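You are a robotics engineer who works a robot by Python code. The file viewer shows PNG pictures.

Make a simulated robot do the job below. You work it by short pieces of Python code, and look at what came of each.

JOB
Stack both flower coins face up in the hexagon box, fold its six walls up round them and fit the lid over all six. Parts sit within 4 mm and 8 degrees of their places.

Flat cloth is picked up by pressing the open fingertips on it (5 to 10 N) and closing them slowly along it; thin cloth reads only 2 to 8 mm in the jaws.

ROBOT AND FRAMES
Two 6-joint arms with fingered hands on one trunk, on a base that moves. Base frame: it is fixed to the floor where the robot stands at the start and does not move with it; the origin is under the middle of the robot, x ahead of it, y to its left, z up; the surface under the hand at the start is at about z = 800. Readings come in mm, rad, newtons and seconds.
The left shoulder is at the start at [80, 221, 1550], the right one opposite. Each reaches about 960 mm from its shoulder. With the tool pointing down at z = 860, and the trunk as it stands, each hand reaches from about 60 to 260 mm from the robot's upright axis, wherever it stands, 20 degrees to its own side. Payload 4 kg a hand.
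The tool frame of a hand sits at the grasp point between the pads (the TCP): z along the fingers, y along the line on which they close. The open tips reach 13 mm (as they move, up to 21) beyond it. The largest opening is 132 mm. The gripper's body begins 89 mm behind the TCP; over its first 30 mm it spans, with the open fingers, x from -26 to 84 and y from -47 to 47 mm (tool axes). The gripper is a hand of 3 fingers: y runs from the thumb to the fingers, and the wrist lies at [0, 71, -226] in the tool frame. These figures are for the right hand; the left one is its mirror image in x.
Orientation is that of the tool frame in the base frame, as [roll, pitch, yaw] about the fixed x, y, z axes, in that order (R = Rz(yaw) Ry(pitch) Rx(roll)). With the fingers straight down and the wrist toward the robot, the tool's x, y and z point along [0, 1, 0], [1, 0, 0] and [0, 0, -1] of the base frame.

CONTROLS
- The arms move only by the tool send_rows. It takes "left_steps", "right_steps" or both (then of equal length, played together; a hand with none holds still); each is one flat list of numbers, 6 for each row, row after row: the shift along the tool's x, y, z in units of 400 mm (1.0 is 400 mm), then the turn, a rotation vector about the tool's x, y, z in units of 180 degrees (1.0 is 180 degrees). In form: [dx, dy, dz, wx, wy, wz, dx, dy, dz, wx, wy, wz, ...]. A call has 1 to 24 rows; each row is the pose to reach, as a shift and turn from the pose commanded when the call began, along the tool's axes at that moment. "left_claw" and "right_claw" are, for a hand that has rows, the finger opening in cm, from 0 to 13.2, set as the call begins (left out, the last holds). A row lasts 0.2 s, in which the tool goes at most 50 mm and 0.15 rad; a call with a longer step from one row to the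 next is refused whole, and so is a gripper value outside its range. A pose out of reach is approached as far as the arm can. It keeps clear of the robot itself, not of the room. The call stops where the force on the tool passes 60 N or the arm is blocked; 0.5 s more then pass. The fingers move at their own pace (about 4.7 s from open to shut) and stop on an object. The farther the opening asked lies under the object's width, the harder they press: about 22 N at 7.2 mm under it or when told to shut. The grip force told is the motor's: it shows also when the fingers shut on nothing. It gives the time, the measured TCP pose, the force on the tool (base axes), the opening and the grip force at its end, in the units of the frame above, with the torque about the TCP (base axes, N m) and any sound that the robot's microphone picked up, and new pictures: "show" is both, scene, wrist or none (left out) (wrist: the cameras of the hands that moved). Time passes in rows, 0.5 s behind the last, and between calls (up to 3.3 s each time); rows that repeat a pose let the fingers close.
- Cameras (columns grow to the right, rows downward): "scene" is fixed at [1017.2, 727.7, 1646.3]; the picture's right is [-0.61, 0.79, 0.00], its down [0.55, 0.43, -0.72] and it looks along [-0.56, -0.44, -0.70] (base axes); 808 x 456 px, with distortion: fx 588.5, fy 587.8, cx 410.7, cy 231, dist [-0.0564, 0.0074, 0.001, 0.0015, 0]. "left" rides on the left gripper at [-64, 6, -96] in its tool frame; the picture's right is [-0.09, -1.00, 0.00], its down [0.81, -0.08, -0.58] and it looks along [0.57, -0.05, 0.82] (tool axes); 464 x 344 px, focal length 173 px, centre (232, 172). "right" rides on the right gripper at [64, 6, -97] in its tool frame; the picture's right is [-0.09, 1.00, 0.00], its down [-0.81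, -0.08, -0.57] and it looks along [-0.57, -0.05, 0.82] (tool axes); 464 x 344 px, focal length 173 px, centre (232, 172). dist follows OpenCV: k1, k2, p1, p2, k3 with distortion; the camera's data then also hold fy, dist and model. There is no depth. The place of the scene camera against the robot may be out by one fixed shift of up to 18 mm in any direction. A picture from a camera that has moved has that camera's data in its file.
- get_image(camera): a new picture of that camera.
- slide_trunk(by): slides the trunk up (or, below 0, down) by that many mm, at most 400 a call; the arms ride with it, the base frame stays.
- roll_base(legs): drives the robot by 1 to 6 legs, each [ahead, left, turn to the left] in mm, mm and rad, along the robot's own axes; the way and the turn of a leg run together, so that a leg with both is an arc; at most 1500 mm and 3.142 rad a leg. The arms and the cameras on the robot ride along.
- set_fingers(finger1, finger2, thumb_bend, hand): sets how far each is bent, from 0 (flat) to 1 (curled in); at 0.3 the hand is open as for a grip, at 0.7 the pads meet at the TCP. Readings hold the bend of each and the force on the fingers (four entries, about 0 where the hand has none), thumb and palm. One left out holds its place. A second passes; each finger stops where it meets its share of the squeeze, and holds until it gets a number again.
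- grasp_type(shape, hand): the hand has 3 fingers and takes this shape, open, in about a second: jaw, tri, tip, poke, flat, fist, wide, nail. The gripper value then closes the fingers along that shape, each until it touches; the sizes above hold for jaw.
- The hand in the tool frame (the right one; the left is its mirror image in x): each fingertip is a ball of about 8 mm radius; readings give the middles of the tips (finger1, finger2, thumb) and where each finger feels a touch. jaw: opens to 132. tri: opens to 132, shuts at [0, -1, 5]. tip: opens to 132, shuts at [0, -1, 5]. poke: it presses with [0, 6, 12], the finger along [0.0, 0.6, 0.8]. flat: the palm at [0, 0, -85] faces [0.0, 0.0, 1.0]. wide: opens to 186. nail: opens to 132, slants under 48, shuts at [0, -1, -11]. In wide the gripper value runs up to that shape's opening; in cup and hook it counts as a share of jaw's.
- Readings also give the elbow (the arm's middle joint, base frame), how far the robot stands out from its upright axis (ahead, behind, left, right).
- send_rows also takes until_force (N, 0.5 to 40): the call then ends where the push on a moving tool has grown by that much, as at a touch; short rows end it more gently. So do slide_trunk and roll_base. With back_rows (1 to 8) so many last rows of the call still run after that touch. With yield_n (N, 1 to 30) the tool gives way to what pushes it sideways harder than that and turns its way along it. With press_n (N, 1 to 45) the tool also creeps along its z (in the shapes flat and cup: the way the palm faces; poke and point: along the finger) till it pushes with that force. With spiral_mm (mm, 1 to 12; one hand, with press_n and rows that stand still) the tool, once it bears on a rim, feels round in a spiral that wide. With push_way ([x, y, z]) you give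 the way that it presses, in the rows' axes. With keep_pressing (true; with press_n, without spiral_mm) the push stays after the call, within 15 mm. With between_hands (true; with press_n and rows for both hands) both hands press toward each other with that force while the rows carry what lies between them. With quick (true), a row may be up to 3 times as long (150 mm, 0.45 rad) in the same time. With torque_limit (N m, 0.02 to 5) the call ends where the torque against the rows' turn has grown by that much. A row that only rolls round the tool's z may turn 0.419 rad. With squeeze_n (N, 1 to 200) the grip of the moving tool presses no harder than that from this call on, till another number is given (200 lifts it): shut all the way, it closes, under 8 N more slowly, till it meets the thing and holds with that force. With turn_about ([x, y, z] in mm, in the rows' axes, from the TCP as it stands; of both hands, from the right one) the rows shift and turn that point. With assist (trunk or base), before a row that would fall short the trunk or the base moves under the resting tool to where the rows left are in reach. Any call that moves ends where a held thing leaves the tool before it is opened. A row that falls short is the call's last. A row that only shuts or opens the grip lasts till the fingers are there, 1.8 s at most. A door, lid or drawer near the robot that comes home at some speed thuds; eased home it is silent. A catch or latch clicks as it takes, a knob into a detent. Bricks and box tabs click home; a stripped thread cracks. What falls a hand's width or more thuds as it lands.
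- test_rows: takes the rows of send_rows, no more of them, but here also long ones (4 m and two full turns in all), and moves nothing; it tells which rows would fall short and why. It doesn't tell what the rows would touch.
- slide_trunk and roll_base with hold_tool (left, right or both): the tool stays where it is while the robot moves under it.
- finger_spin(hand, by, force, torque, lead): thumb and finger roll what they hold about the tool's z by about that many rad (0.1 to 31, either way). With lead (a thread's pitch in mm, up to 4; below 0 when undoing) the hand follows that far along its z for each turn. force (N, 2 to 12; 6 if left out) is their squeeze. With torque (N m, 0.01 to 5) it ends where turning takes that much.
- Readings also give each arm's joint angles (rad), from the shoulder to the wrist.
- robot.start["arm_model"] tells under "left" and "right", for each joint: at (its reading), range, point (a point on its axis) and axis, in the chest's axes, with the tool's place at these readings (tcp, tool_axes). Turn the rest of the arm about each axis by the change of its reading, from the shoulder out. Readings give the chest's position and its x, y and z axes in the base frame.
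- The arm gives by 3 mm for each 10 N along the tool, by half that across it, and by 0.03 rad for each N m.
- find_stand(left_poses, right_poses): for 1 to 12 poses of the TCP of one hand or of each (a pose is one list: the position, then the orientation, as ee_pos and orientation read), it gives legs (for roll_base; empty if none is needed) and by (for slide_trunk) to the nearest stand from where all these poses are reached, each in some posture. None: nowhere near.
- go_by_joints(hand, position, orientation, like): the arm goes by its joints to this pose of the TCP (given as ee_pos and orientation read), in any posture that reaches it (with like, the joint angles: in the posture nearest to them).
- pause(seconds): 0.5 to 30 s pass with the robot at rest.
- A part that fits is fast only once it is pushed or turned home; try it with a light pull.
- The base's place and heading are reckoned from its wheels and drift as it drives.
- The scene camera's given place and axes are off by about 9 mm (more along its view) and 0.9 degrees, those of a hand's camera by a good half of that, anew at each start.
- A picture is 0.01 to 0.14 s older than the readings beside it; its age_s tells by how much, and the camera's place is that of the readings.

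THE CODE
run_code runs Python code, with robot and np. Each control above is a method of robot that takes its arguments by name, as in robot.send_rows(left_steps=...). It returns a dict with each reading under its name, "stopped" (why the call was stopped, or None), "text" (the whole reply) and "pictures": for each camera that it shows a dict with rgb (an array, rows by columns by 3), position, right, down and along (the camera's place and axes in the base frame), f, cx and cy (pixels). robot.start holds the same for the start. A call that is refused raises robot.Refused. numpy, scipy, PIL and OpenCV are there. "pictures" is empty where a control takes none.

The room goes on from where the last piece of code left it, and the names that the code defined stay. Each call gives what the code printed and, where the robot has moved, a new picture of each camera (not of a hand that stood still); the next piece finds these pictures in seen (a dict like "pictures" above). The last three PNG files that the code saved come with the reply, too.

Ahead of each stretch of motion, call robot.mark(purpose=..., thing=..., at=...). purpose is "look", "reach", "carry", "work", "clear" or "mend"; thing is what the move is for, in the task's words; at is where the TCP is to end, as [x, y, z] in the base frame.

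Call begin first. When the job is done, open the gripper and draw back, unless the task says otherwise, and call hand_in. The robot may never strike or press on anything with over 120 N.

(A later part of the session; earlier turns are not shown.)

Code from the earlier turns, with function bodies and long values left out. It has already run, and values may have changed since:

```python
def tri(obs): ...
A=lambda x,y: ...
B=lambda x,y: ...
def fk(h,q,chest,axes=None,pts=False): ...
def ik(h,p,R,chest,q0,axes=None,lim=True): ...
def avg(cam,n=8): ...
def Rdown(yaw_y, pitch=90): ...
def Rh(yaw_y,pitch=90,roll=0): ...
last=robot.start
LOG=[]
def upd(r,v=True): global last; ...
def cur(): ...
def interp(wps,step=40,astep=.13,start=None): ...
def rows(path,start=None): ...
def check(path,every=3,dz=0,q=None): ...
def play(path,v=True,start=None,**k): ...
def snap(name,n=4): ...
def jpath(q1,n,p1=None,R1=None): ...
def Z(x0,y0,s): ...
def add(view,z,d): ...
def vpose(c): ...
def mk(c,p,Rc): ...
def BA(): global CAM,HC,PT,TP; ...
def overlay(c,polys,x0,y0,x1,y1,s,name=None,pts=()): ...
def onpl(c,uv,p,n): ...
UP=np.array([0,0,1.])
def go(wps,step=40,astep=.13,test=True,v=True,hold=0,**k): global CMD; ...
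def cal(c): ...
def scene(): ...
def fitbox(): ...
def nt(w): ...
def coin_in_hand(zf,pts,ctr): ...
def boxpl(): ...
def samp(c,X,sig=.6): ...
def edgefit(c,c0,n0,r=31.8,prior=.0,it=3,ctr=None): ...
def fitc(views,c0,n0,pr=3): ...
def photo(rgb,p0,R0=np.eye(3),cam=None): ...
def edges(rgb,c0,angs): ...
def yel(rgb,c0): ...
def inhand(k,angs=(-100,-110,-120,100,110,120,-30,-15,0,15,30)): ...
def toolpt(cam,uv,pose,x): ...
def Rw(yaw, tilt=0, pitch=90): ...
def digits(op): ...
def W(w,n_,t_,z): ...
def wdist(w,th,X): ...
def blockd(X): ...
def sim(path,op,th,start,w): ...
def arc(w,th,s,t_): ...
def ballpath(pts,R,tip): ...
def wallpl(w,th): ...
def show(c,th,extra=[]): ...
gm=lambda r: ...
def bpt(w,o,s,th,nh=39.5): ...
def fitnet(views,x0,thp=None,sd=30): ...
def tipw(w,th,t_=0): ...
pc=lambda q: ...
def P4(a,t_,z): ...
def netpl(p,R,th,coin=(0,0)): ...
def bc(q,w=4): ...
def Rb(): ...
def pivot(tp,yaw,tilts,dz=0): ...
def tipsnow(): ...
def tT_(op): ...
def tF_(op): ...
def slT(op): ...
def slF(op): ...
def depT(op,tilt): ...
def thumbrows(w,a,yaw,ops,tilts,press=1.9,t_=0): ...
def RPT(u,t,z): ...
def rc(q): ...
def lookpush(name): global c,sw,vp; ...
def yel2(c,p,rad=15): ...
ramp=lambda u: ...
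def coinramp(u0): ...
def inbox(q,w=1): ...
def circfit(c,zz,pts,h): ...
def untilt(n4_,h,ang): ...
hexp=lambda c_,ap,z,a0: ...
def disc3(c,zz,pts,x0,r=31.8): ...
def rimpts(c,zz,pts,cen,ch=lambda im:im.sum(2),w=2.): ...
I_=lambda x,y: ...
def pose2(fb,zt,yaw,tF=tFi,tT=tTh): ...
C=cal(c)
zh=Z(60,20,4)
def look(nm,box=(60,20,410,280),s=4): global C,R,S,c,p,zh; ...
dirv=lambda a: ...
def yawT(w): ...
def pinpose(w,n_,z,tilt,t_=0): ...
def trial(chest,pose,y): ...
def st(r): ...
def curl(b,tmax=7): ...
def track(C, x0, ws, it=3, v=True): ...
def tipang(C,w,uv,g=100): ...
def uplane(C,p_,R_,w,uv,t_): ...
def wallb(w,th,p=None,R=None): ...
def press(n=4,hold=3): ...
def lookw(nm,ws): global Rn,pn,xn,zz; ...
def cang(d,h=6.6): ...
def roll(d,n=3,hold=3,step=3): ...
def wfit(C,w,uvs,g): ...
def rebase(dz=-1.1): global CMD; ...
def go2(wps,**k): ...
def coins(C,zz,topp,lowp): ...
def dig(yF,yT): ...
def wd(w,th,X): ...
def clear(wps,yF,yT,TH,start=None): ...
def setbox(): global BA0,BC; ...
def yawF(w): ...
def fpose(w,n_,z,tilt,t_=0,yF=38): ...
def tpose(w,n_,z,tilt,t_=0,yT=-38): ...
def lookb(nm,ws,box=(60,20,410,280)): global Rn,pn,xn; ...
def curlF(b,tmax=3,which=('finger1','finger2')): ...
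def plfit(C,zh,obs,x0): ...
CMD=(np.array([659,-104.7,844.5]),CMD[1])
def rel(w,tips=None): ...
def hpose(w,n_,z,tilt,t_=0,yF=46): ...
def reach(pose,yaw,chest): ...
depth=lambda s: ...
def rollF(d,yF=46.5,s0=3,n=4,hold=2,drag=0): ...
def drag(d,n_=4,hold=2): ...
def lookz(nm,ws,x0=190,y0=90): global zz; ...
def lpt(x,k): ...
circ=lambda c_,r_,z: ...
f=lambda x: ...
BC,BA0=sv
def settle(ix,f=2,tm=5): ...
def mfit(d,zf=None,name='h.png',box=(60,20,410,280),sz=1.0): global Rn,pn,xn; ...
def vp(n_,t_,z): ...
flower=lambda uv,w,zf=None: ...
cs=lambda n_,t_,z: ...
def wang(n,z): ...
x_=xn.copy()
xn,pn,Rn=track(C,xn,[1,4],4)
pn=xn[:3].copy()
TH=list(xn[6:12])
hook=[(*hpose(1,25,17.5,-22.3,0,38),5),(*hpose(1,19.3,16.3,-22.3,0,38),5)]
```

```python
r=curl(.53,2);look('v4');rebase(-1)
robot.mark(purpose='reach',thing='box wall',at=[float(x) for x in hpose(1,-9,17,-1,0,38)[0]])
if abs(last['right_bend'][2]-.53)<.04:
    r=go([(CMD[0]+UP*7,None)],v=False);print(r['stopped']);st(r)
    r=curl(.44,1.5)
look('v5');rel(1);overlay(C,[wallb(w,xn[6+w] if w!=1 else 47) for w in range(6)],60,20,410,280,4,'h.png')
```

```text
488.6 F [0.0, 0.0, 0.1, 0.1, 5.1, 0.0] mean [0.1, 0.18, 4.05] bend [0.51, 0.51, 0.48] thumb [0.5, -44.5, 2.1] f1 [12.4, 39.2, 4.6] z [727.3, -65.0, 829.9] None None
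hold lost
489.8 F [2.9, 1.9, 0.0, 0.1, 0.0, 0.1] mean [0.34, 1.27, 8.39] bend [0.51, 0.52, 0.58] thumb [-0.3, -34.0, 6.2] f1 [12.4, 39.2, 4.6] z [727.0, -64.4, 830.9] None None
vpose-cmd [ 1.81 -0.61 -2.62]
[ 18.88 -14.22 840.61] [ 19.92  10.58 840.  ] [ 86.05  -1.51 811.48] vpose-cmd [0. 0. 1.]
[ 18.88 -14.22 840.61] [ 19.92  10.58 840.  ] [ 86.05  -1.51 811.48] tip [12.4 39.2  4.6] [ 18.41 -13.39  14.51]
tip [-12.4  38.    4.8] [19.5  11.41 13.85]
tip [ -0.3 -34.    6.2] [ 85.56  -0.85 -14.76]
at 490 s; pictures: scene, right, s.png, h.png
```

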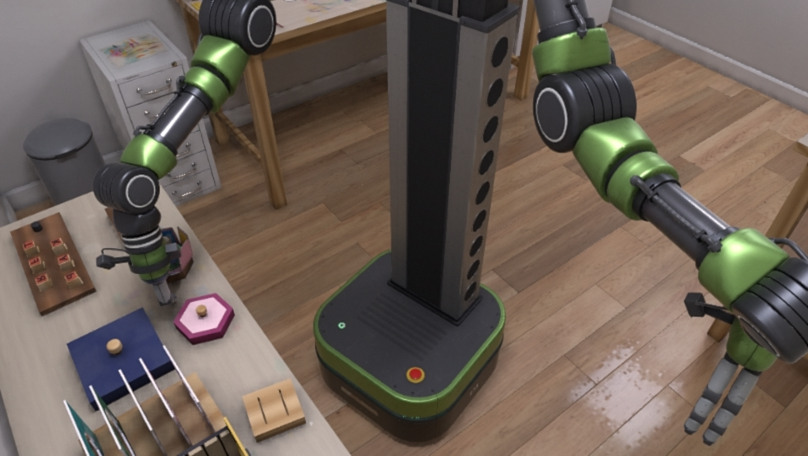

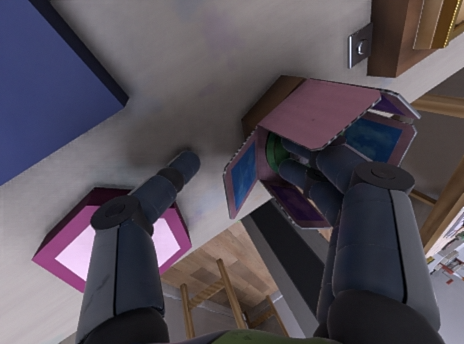

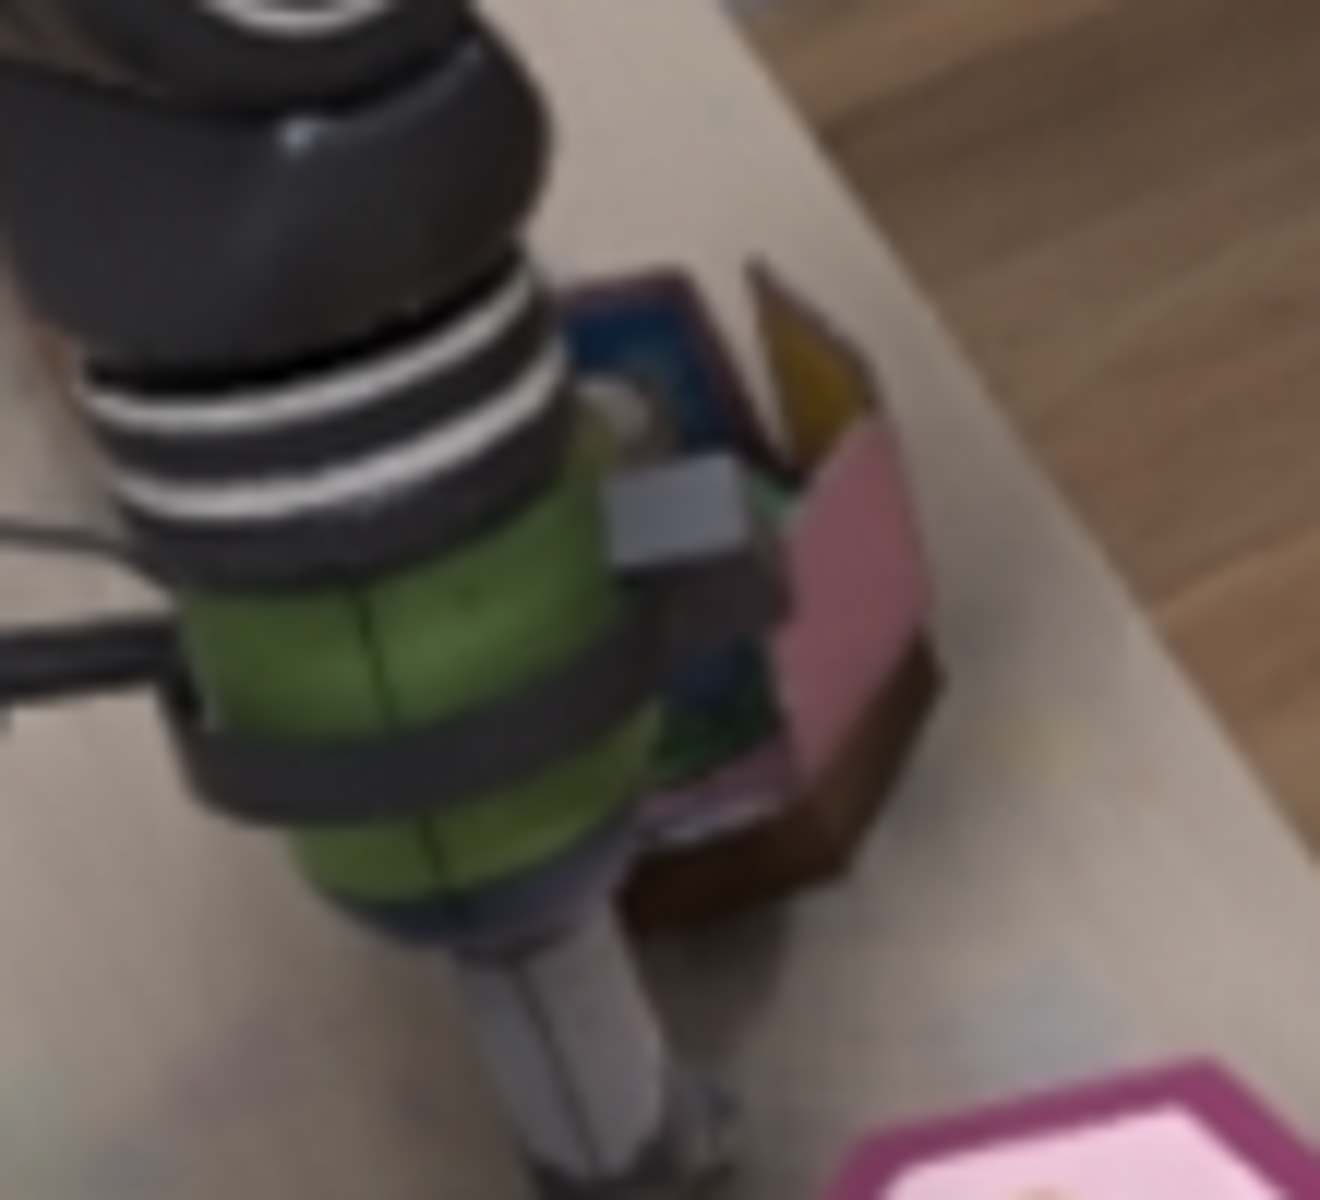

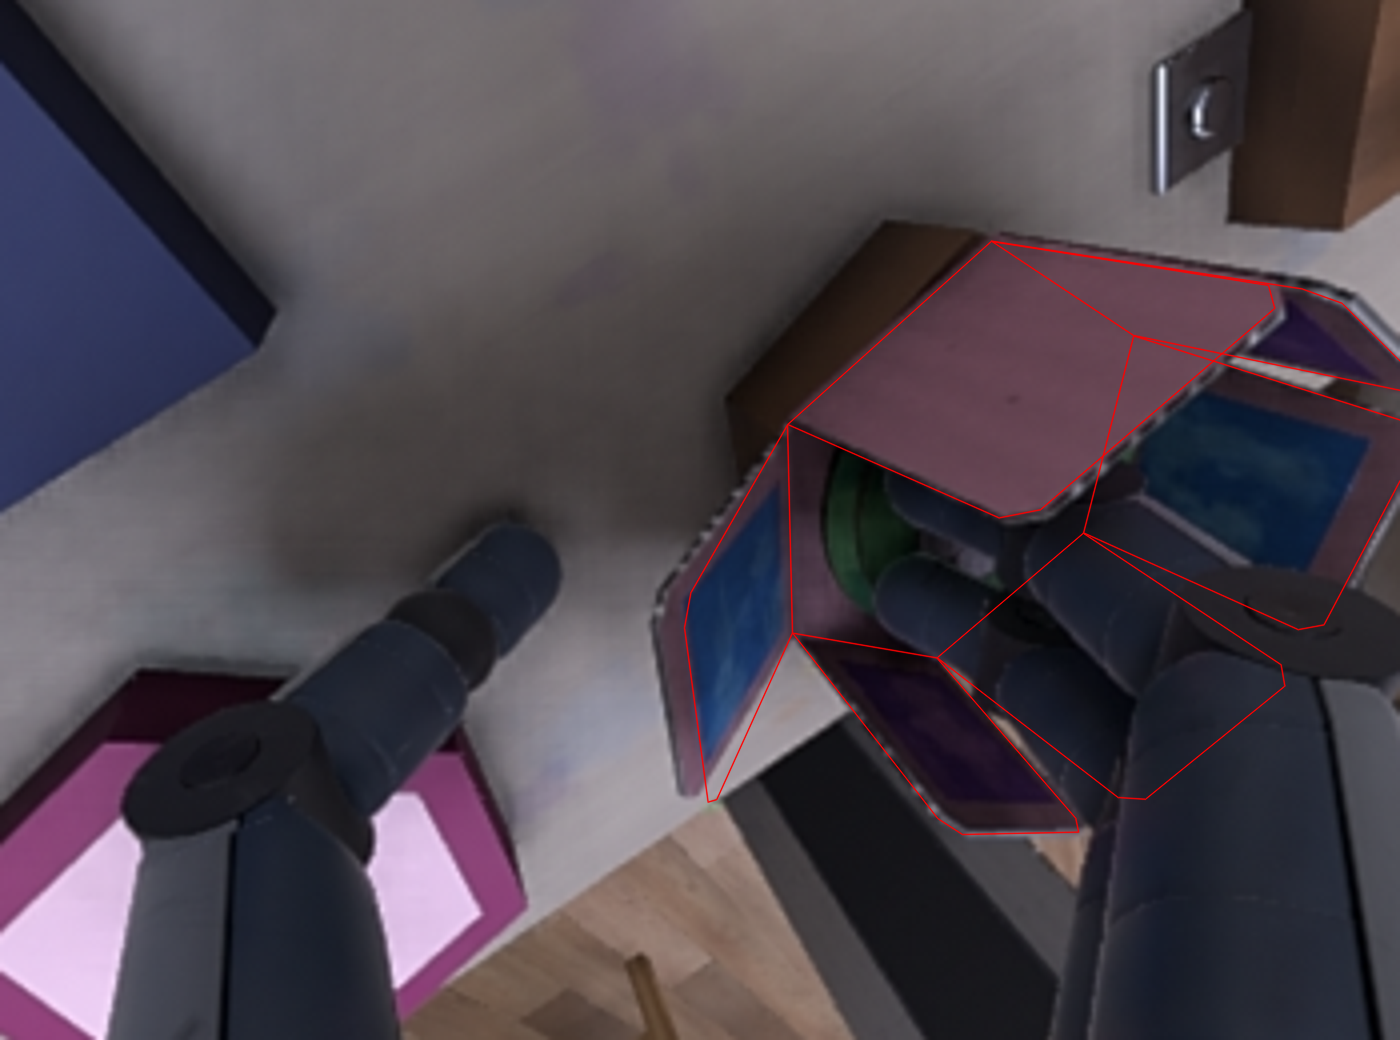

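```python
TH[1]=xn[7]=tipang(C,1,zh(670,700),45);print(TH)
setbox();BC[2]=pn[2]
mid=[(CMD[0]+UP*7,CMD[1],7),(*hpose(1,17,20,-10,0,38),7)]
clear(mid,38,-34,TH)
for n_,tl,yT in [(-8,0,-57),(-10,0,-57),(-10,-2,-57),(-11,-3,-57),(-11,-3,-60)]:
    print(n_,tl,yT);clear([hpose(1,n_+2,19,tl,0,38),hpose(1,n_,17,tl,0,38),hpose(1,n_,13.3,tl,0,38)],38.7,yT,TH,start=mid[-1][:2])
for L in LOG:
    if 'right_bend' in L and L['right_bend'][2]>.74 and L['time']>200: print(L['time'],L['right_bend'],L['right_fingertips'],L['right_finger forces'])
```

```text
[np.float64(88.07610694891528), np.float64(42.9), np.float64(83.79923709268958), np.float64(84.20991096397219), np.float64(91.20146401480162), np.float64(89.99321313647906)]
0 walls [ 7.6 14.9 11.1 28.7 41.1 23.4] block 99 table 5.4 coin 0.5
1 walls [ 8.7 16.2 11.7 24.8 34.3 20.8] block 98 table 12.0 coin 5.8
-8 0 -57
0 walls [11.9  7.4 13.3 11.2  5.8  6.5] block 74 table 23.1 coin 5.0
1 walls [22.9  5.5 24.1 10.   3.6  5.3] block 71 table 34.4 coin 3.0
2 walls [23.2  5.5 24.1  9.6  3.1  5. ] block 70 table 30.7 coin -0.7
-10 0 -57
0 walls [11.9  5.4 13.3 10.2  3.8  5.5] block 72 table 23.0 coin 5.0
1 walls [23.9  3.5 25.1  9.   1.6  4.3] block 70 table 34.4 coin 3.0
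2 walls [24.2  3.5 25.1  8.6  1.1  4. ] block 68 table 30.7 coin -0.7
-10 -2 -57
0 walls [11.9  6.  13.3 10.6  5.   6.1] block 73 table 22.8 coin 5.0
1 walls [23.9  4.1 25.1  9.4  2.7  4.9] block 71 table 32.0 coin 3.0
2 walls [24.2  4.2 25.1  9.   2.4  4.6] block 69 table 28.3 coin -0.7
-11 -3 -57
0 walls [11.9  5.3 13.3 10.2  4.5  5.8] block 73 table 22.6 coin 5.0
1 walls [24.4  3.4 25.6  9.   2.3  4.7] block 70 table 30.4 coin 3.0
2 walls [24.7  3.5 25.6  8.7  2.   4.4] block 68 table 26.7 coin -0.7
-11 -3 -60
0 walls [11.9  7.5 13.3 10.2  4.5  5.8] block 73 table 22.1 coin 5.0
1 walls [24.4  5.6 25.6  9.   2.3  4.7] block 70 table 30.2 coin 3.0
2 walls [24.7  5.6 25.6  8.7  2.   4.4] block 68 table 26.5 coin -0.7
208.7 [0.53, 0.52, 0.77] [[12.6, 36.3, 5.9], [-12.3, 38.2, 6.6], [0.3, 0.5, -0.1]] [0.1, 2.6, 0.1, 0.0, 0.3, 0.0]
211.0 [0.53, 0.52, 0.75] [[12.6, 36.3, 5.9], [-12.3, 38.2, 6.6], [-0.1, -1.8, 0.4]] [0.0, 2.8, 0.0, 0.0, 0.2, 0.0]
241.1 [0.53, 0.52, 0.75] [[12.6, 36.3, 5.9], [-12.3, 38.2, 6.6], [0.6, 0.0, 0.0]] [0.1, 2.7, 0.0, 0.0, 0.3, 0.0]
243.4 [0.53, 0.52, 0.75] [[12.6, 36.3, 5.9], [-12.3, 38.2, 6.6], [0.0, -0.3, -0.2]] [0.0, 2.7, 0.0, 0.0, 0.2, 0.0]
251.4 [0.53, 0.52, 0.78] [[11.5, 36.9, 6.1], [-12.3, 38.2, 6.6], [-0.8, 0.2, -0.9]] [0.0, 2.0, 0.0, 0.0, 0.3, 0.0]
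258.3 [0.53, 0.52, 0.75] [[11.5, 36.9, 6.1], [-12.7, 36.9, 5.6], [0.3, -2.9, 0.5]] [0.0, 3.9, 0.0, 0.0, 0.4, 0.1]
266.3 [0.52, 0.51, 0.78] [[11.5, 36.9, 6.1], [-11.8, 38.3, 6.2], [-0.1, 2.4, -1.6]] [0.0, 3.5, 0.1, 0.1, 1.0, 0.1]
334.4 [0.46, 0.46, 0.97] [[12.1, 47.1, 4.3], [-12.6, 47.2, 5.3], [0.5, 20.1, -18.5]] [1.4, 2.2, 0.0, 0.0, 0.5, 0.0]
335.0 [0.46, 0.46, 0.97] [[12.1, 47.1, 4.3], [-12.6, 47.2, 5.3], [-0.1, 21.5, -19.3]] [1.4, 2.2, 0.0, 0.0, 0.5, 0.0]
335.5 [0.46, 0.46, 0.97] [[12.1, 47.1, 4.3], [-12.6, 47.2, 5.3], [-0.1, 21.5, -19.3]] [1.4, 2.1, 0.1, 0.0, 0.6, 0.1]
336.0 [0.46, 0.46, 0.97] [[12.1, 47.1, 4.3], [-12.6, 47.2, 5.3], [-0.1, 21.5, -19.3]] [1.5, 2.3, 0.0, 0.0, 0.6, 0.0]
336.5 [0.46, 0.46, 0.97] [[12.1, 47.1, 4.3], [-12.6, 47.2, 5.3], [-0.1, 21.5, -19.3]] [1.3, 2.2, 0.0, 0.0, 0.4, 0.0]
339.5 [0.47, 0.47, 0.88] [[12.5, 45.5, 5.1], [-11.6, 45.9, 5.2], [0.1, 14.5, -11.3]] [8.1, 7.1, 0.1, 0.0, 0.4, 0.0]
340.7 [0.48, 0.47, 0.88] [[11.7, 44.8, 5.8], [-11.6, 44.7, 4.8], [0.1, 14.5, -11.3]] [3.6, 4.1, 0.0, 0.1, 0.4, 0.1]
341.7 [0.48, 0.48, 1.0] [[11.7, 44.8, 5.8], [-11.6, 44.7, 4.8], [-0.4, 29.8, -29.6]] [2.8, 3.1, 0.1, 0.0, 0.1, 0.0]
345.3 [0.47, 0.47, 1.0] [[11.7, 44.8, 5.8], [-11.1, 45.7, 5.1], [-0.2, 28.5, -28.4]] [3.0, 3.4, 0.0, 0.0, 0.0, 0.0]
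347.9 [0.47, 0.47, 0.88] [[11.7, 44.8, 5.8], [-11.1, 45.7, 5.1], [-0.4, 13.8, -11.1]] [3.0, 3.6, 0.1, 0.0, 0.3, 0.0]
351.9 [0.47, 0.47, 0.88] [[11.7, 44.8, 5.8], [-11.1, 45.7, 5.1], [-0.6, 14.5, -12.3]] [2.6, 3.8, 0.0, 0.0, 0.2, 0.0]
364.9 [0.53, 0.52, 0.75] [[11.7, 37.3, 4.8], [-12.2, 36.6, 4.9], [-0.8, -7.2, 1.6]] [4.1, 2.0, 0.0, 0.0, 0.6, 0.0]
367.8 [0.52, 0.52, 0.76] [[12.4, 37.5, 4.9], [-12.0, 37.1, 4.8], [0.2, 0.1, -0.6]] [0.7, 0.0, 0.0, 0.1, 0.5, 0.1]
371.9 [0.52, 0.52, 0.83] [[12.4, 37.5, 4.9], [-11.8, 37.6, 5.4], [0.5, 18.8, -11.5]] [2.4, 0.8, 0.0, 0.1, 0.2, 0.1]
372.5 [0.52, 0.52, 0.88] [[12.4, 37.2, 5.2], [-11.8, 37.6, 5.4], [-0.1, 24.5, -16.4]] [2.9, 0.7, 0.0, 0.0, 0.2, 0.0]
373.1 [0.52, 0.52, 0.88] [[12.4, 37.2, 5.2], [-12.0, 37.2, 5.6], [-0.1, 24.5, -16.4]] [3.0, 0.6, 0.1, 0.0, 0.2, 0.0]
373.7 [0.52, 0.52, 0.88] [[12.4, 37.2, 5.2], [-12.0, 37.2, 5.6], [-0.1, 24.5, -16.4]] [3.0, 0.5, 0.1, 0.1, 0.2, 0.1]
374.3 [0.52, 0.52, 0.88] [[12.4, 37.2, 5.2], [-12.0, 37.2, 5.6], [-0.1, 24.5, -16.4]] [3.0, 0.6, 0.1, 0.0, 0.2, 0.0]
375.6 [0.52, 0.52, 0.81] [[12.4, 37.2, 5.2], [-12.0, 37.2, 5.6], [0.0, 9.0, -5.0]] [3.0, 0.3, 0.1, 0.0, 0.4, 0.0]
380.6 [0.52, 0.52, 0.8] [[12.4, 37.2, 5.2], [-12.0, 37.2, 5.6], [0.7, 10.6, -4.9]] [2.3, 1.1, 0.1, 0.0, 0.2, 0.1]
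408.7 [0.47, 0.47, 0.94] [[12.1, 46.3, 4.3], [-12.1, 47.0, 4.8], [0.4, 21.0, -17.6]] [1.4, 1.4, 0.0, 0.1, 0.4, 0.0]
411.3 [0.47, 0.47, 0.87] [[12.1, 46.3, 4.3], [-12.1, 47.0, 4.8], [1.0, 14.6, -10.6]] [1.3, 0.2, 0.0, 0.0, 0.4, 0.0]
414.8 [0.47, 0.47, 0.88] [[12.2, 46.3, 5.1], [-11.5, 45.6, 5.4], [1.0, 14.6, -10.6]] [2.4, 1.9, 0.1, 0.0, 0.3, 0.0]
423.5 [0.52, 0.52, 0.85] [[11.5, 37.6, 5.4], [-11.9, 37.6, 4.3], [-0.1, 2.1, -4.5]] [2.9, 1.8, 0.0, 0.1, 0.4, 0.1]
424.1 [0.52, 0.52, 0.75] [[11.5, 37.6, 5.4], [-11.9, 37.6, 4.3], [-1.1, 9.9, -4.2]] [2.8, 1.6, 0.0, 0.0, 0.4, 0.0]
424.9 [0.52, 0.52, 0.81] [[11.5, 37.6, 5.4], [-11.9, 37.6, 4.3], [-0.3, 6.4, -4.8]] [2.6, 1.6, 0.1, 0.1, 0.2, 0.0]
425.6 [0.52, 0.52, 0.81] [[11.5, 37.6, 5.4], [-11.9, 37.6, 4.3], [-0.3, 6.4, -4.8]] [2.7, 1.7, 0.1, 0.0, 0.2, 0.1]
426.3 [0.52, 0.52, 0.81] [[11.5, 37.6, 5.4], [-11.9, 37.6, 4.3], [-0.3, 6.4, -4.8]] [2.7, 1.5, 0.1, 0.0, 0.3, 0.0]
427.8 [0.52, 0.52, 0.81] [[11.5, 37.6, 5.4], [-11.9, 37.6, 4.3], [-0.3, 6.4, -4.8]] [0.0, 0.0, 0.0, 0.0, 0.2, 0.0]
428.5 [0.52, 0.53, 0.81] [[11.5, 37.6, 5.4], [-11.9, 37.6, 4.3], [-0.3, 6.4, -4.8]] [3.1, 1.9, 0.1, 0.0, 0.3, 0.0]
433.0 [0.52, 0.53, 0.81] [[11.5, 37.6, 5.4], [-11.9, 37.6, 4.3], [-0.3, 6.4, -4.8]] [2.4, 1.3, 0.0, 0.1, 0.4, 0.0]
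484.6 [0.51, 0.51, 0.95] [[12.4, 39.2, 4.6], [-12.5, 38.7, 5.1], [-0.2, 11.1, -13.3]] [2.0, 2.3, 0.0, 0.1, 0.5, 0.1]
485.2 [0.51, 0.51, 0.95] [[12.4, 39.2, 4.6], [-12.5, 38.7, 5.1], [0.1, 12.2, -12.5]] [1.9, 2.2, 0.0, 0.1, 0.5, 0.1]
485.7 [0.51, 0.51, 0.95] [[12.4, 39.2, 4.6], [-12.5, 38.7, 5.1], [0.1, 12.2, -12.5]] [2.0, 2.2, 0.1, 0.1, 0.3, 0.1]
486.2 [0.51, 0.51, 0.95] [[12.4, 39.2, 4.6], [-12.5, 38.7, 5.1], [0.1, 12.2, -12.5]] [1.9, 2.2, 0.0, 0.0, 0.4, 0.0]
486.7 [0.51, 0.51, 0.95] [[12.4, 39.2, 4.6], [-12.5, 38.7, 5.1], [0.1, 12.2, -12.5]] [2.0, 2.2, 0.0, 0.1, 0.4, 0.0]
487.2 [0.51, 0.51, 0.95] [[12.4, 39.2, 4.6], [-12.5, 38.7, 5.1], [0.1, 12.2, -12.5]] [2.1, 2.2, 0.0, 0.0, 0.4, 0.0]
at 490 s; pictures: none, as the robot has not moved
```

```python
r=go2(mid,astep=.09);st(r)
r=st(upd(robot.set_fingers(thumb_bend=.36,hand='right'),False))
fin=[(*hpose(1,-5,19,0,2,38),7),(*hpose(1,-8,17.5,0,2,38),4)]
clear(fin,38.7,r['right_fingertips'][2][1],TH)
if r['right_fingertips'][2][1]<-58: st(go(fin,astep=.09,v=False))
look('v6');rel(1);overlay(C,[wallb(w,xn[6+w]) for w in range(6)],60,20,410,280,4,'h2.png')
```

```text
read-cmd [0. 0. 0.] [0. 0. 0.]
stopped in row 3 (right hand): the held thing left the tool; the commanded pose is now the measured one
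  read-cmd [ 2.07 -0.13  1.78] [-0.4  -0.06 -0.06]
492.1 F [0.1, 0.1, 0.1, 0.0, 0.0, 0.0] mean None bend [0.51, 0.52, 0.58] thumb [-0.3, -32.6, 5.8] f1 [12.4, 39.5, 5.3] z [727.7, -64.1, 846.2] None None
493.1 F [0.0, 0.0, 0.0, 0.0, 0.0, 0.0] mean [0.32, 0.05, -0.01] bend [0.51, 0.52, 0.36] thumb [-0.7, -65.0, 4.0] f1 [12.4, 39.5, 5.3] z [727.9, -64.2, 846.1] None None
0 walls [12.  14.6 13.2 10.   6.8  8.7] block 75 table 21.9 coin 5.0
1 walls [24.4 11.5 22.1  8.3  3.6  7. ] block 72 table 34.9 coin 3.5
  read-cmd [-1.23  1.01 -0.6 ] [-0.22 -0.05 -0.06]
494.5 F [0.0, 0.0, 0.0, 0.0, 0.1, 0.1] mean None bend [0.51, 0.52, 0.36] thumb [-0.7, -65.0, 4.0] f1 [12.4, 39.5, 5.3] z [708.1, -82.4, 848.0] None None
vpose-cmd [-1.41  0.29 -0.49]
[-10.1   -9.07 842.94] [ -8.59  15.73 843.36] [ 94.41   3.97 843.94] tip [12.4 39.5  5.3] [-10.08  -9.04  16.87]
tip [-12.4  38.    4.8] [-8.56 15.76 17.25]
tip [ -0.7 -65.    4. ] [94.44  4.   17.68]
at 494 s; pictures: scene, right, s.png, h.png, h2.png
```

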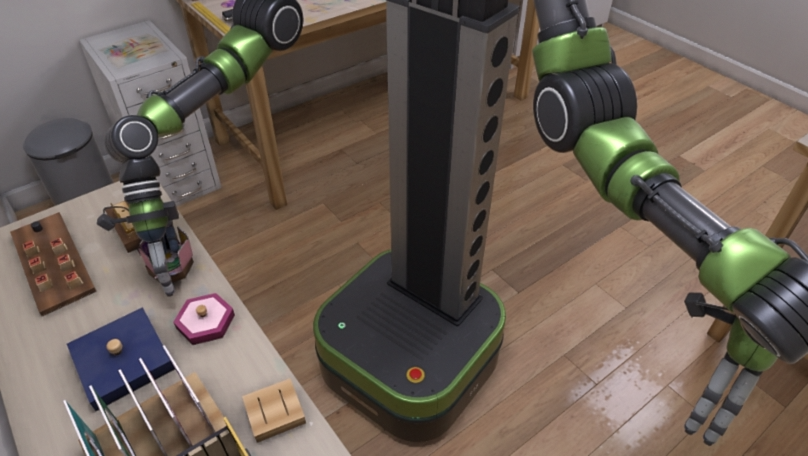

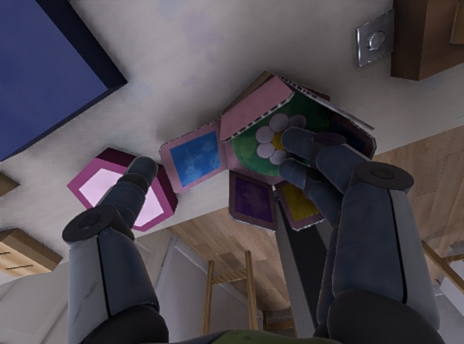

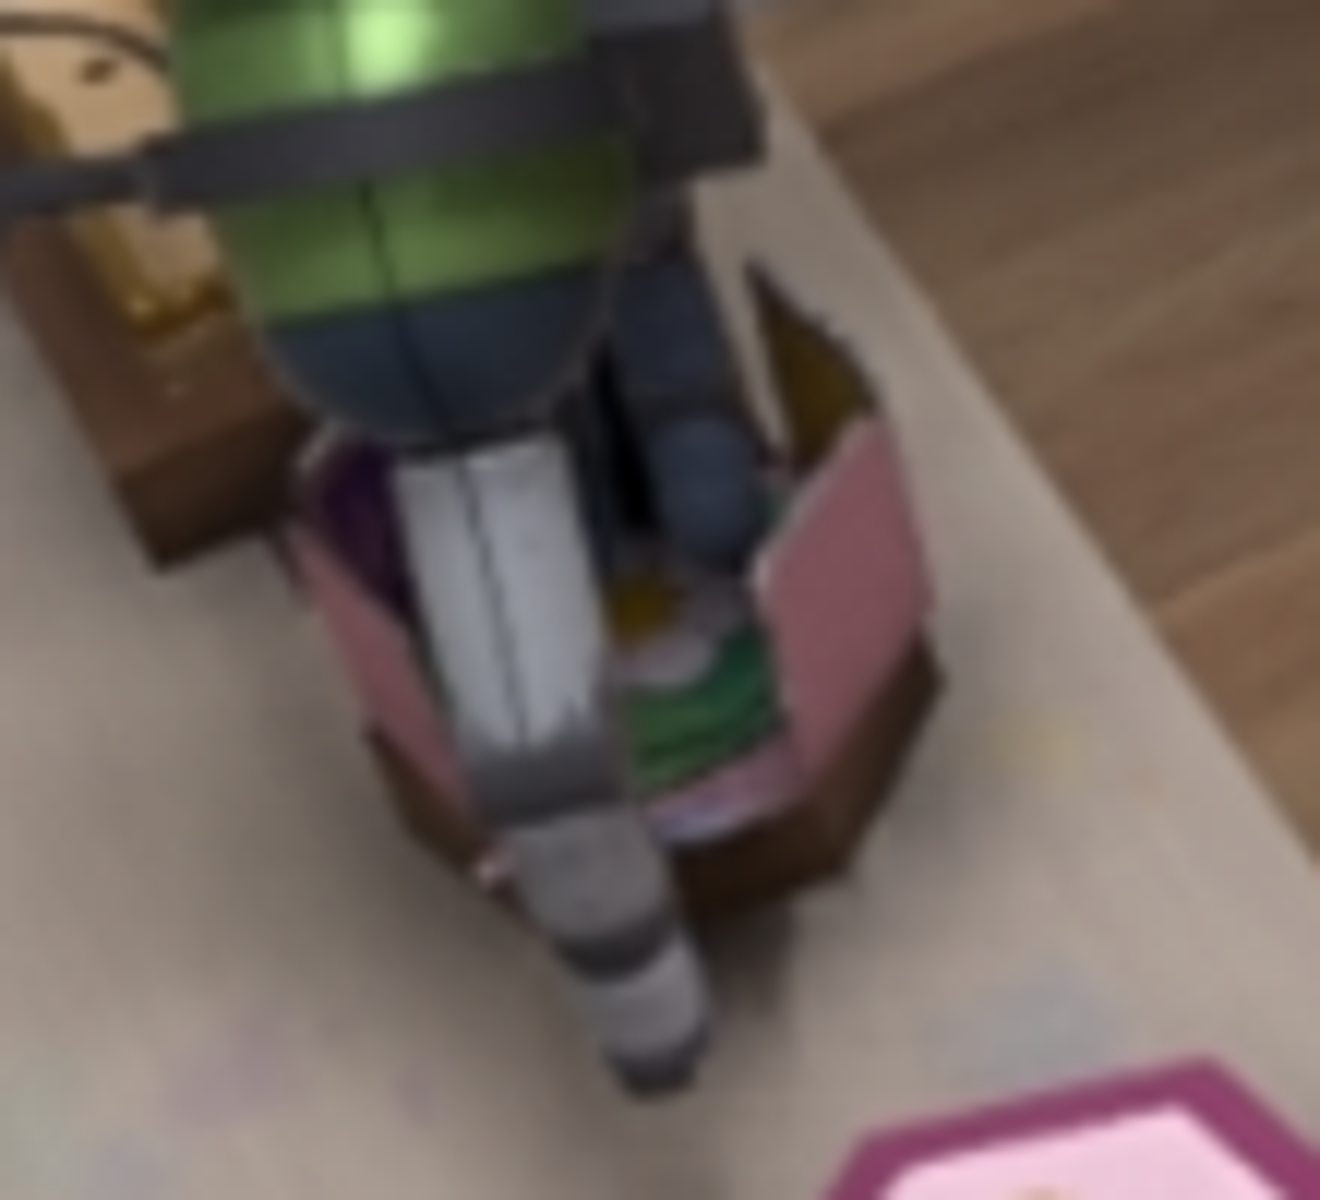

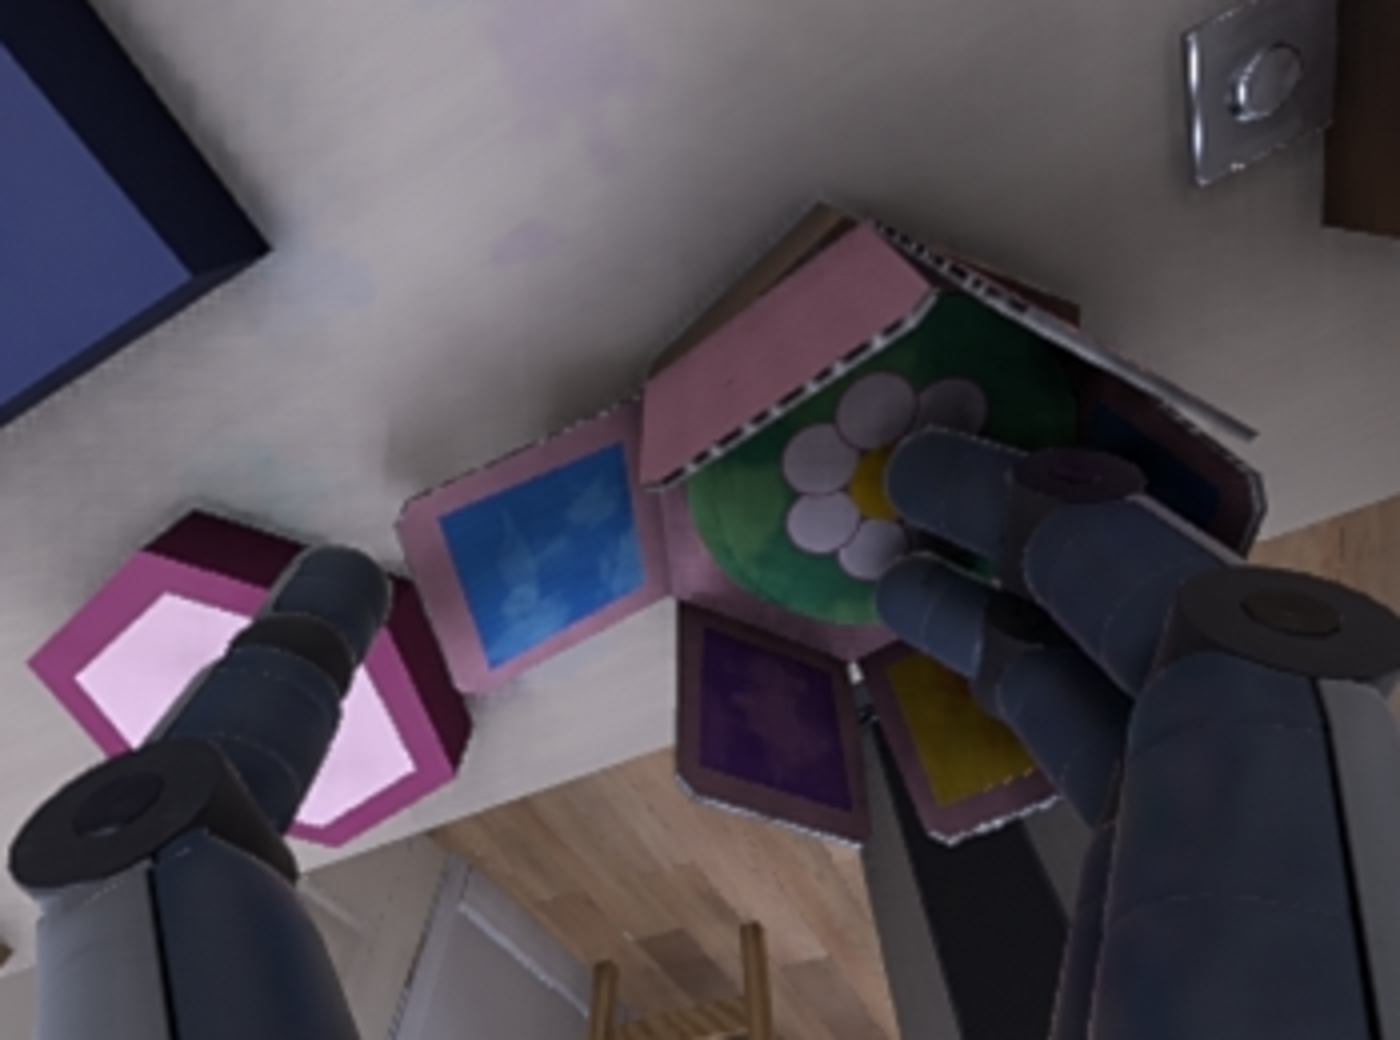

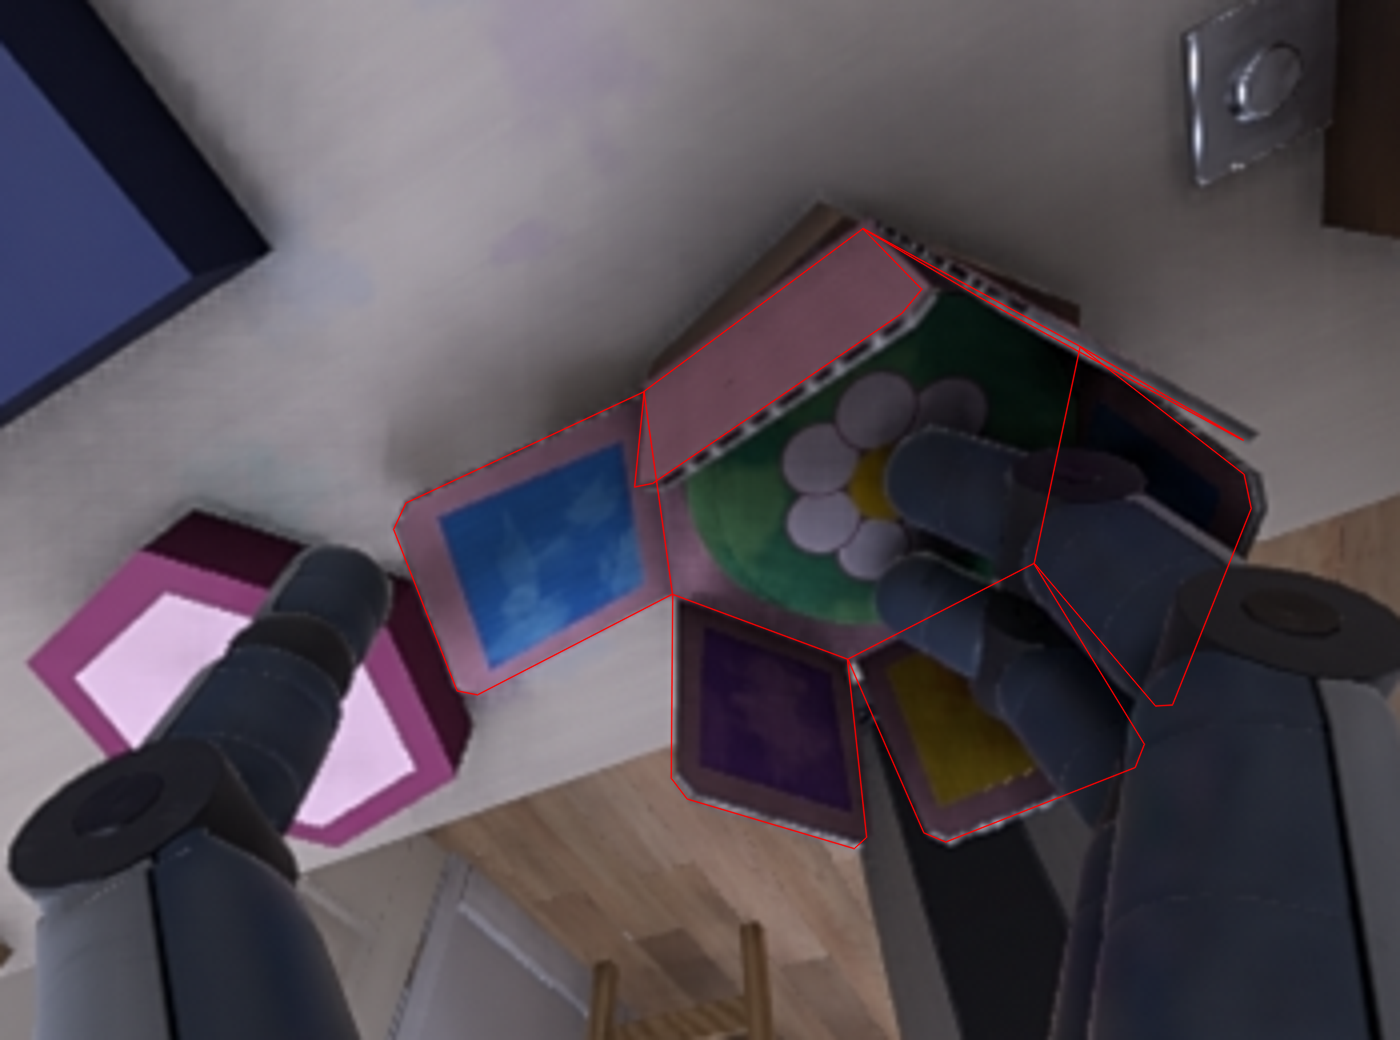

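```python
mfit({(1,0):(674,596),(1,1):(480,694),(1,2):(462,690),(1,3):(398,526),(1,4):(408,501),(0,1):(643,488),(0,2):(664,485),(0,3):(918,315),(0,4):(933,293),(4,1):(1254,473),(4,2):(1261,508),(2,4):(678,778),(2,3):(693,797),(2,2):(857,846),(2,1):(869,838),(2,0):(852,661),(3,4):(926,833),(3,3):(947,841),(5,4):(1255,437),(0,5):(870,225)},name='h2.png',sz=.5);rel(1)
x_=xn.copy();xn,pn,Rn=track(C,xn,[1,2,3],4);rel(1)
```

```text
box [ 693.32 -109.89  826.49   14.7 ] walls [88.9  43.23 84.04 84.85 91.21 89.7 ] res [ 0.2 -0.5  0.2 -0.1 -0.4 -0.1 -0.1  0.2  0.6 -0.2  0.2  0.1 -0.3  0.1 -0.7  0.3  0.5 -0.3  0.   0.2  0.   0.1 -0.7 -0.3 -0.5  0.1  0.4  0.5  0.4 -0.3 -0.2
 -0.4  0.1 -0.4  0.4 -0.1  0.2  0.1 -0.1  0.1]
tip [12.4 39.5  5.3] [-9.22 -8.77 16.45]
tip [-12.4  38.    4.8] [-7.79 16.03 16.88]
tip [ -0.7 -65.    4. ] [95.25  4.62 17.45]
box [ 692.94 -109.17  825.55] rot [-0.02  0.03 14.58] n 35 mad 0.03
tip [12.4 39.5  5.3] [-9.57 -9.52 17.38]
tip [-12.4  38.    4.8] [-8.19 15.29 17.8 ]
tip [ -0.7 -65.    4. ] [94.87  4.09 18.45]
at 494 s; pictures: h2.png
```

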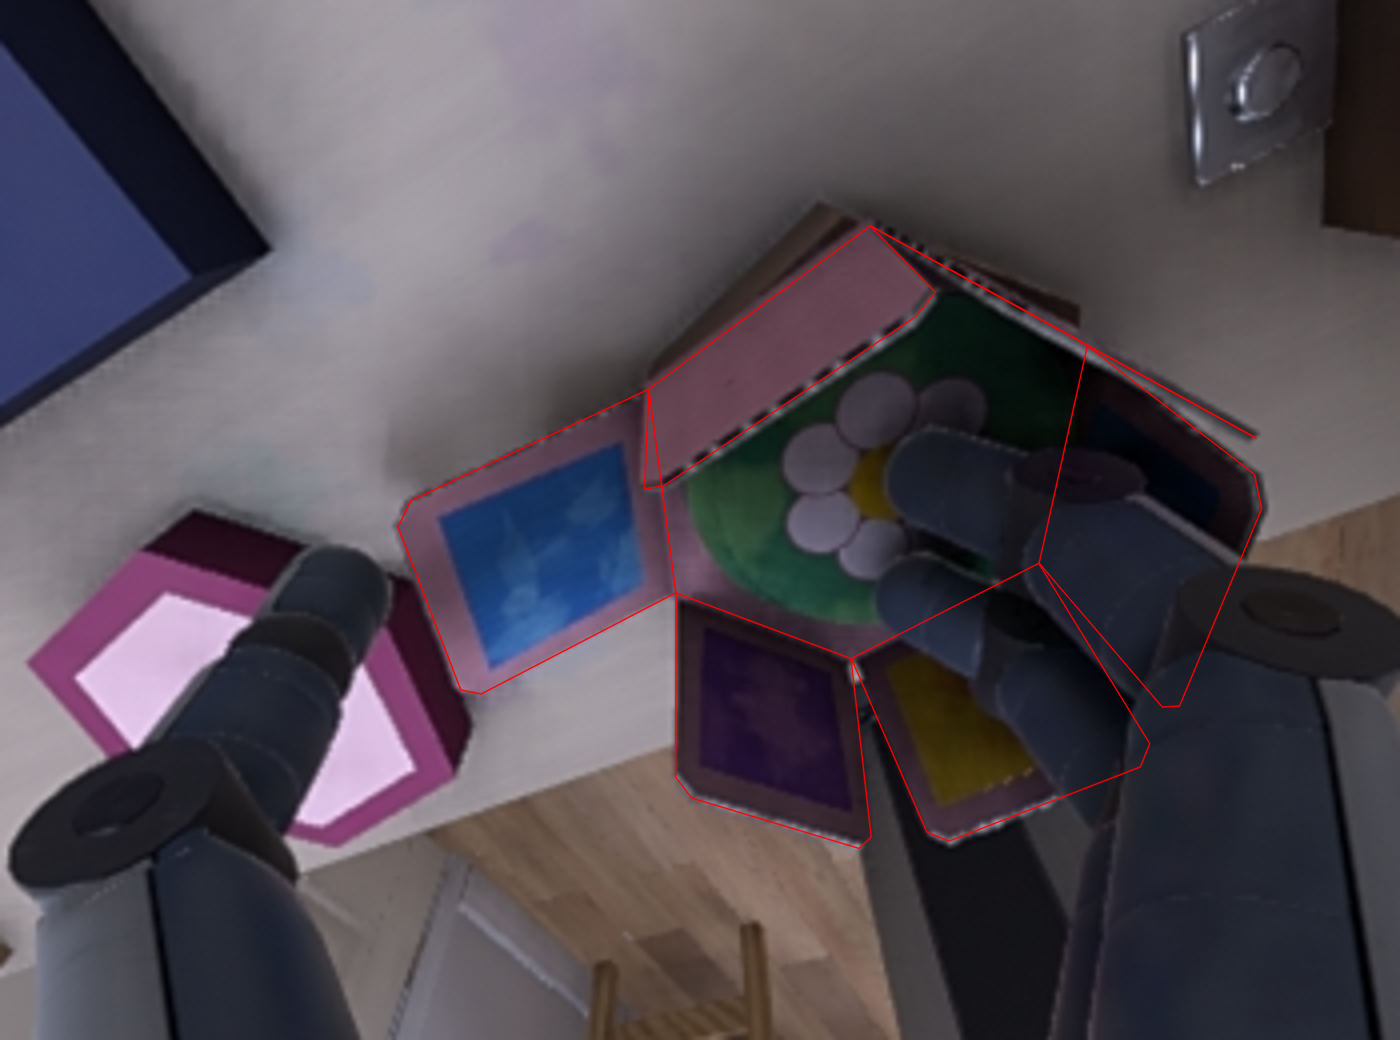

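```python
xn[:6]=(xn[:6]+x_[:6])/2;pn=xn[:3].copy();setbox();BC[2]=pn[2];n1,t1=nt(1);TH=list(xn[6:12])
robot.mark(purpose='work',thing='box wall',at=[float(x) for x in cur()[0]-n1*4-UP*4])
go([(CMD[0]-n1*3.8-t1*1.3-UP*1.,None)],v=False);press(4.5,2);settle([0,1],3)
lookb('v7',[1,2,3]);rel(1)
```

```text
read-cmd [0.54 2.55 0.5 ] [-0.27 -0.02 -0.06]
  read-cmd [-0.86  1.85 -2.6 ] [-0.47 -0.01  0.05]
496.1 F [3.5, 0.7, 0.1, 0.1, 0.0, 0.0] mean [-0.1, 0.09, 0.9] bend [0.51, 0.52, 0.36] thumb [-0.7, -65.0, 4.0] f1 [11.6, 38.9, 4.9] z [707.3, -85.4, 845.0] 4.5 None
vpose-cmd [-1.06  1.95 -2.8 ]
[-11.06  -8.98 840.19] [-10.26  15.02 840.19] [ 92.79   3.74 840.39] box [ 692.66 -108.98  825.9 ] rot [ 0.16  0.06 14.55] n 34 mad 0.05
tip [11.6 38.9  4.9] [-11.2   -9.67  14.33]
tip [-12.4  38.    4.8] [-10.43  14.34  14.26]
tip [ -0.7 -65.    4. ] [92.64  3.22 14.36]
at 496 s; pictures: scene, right, s.png, h.png
```

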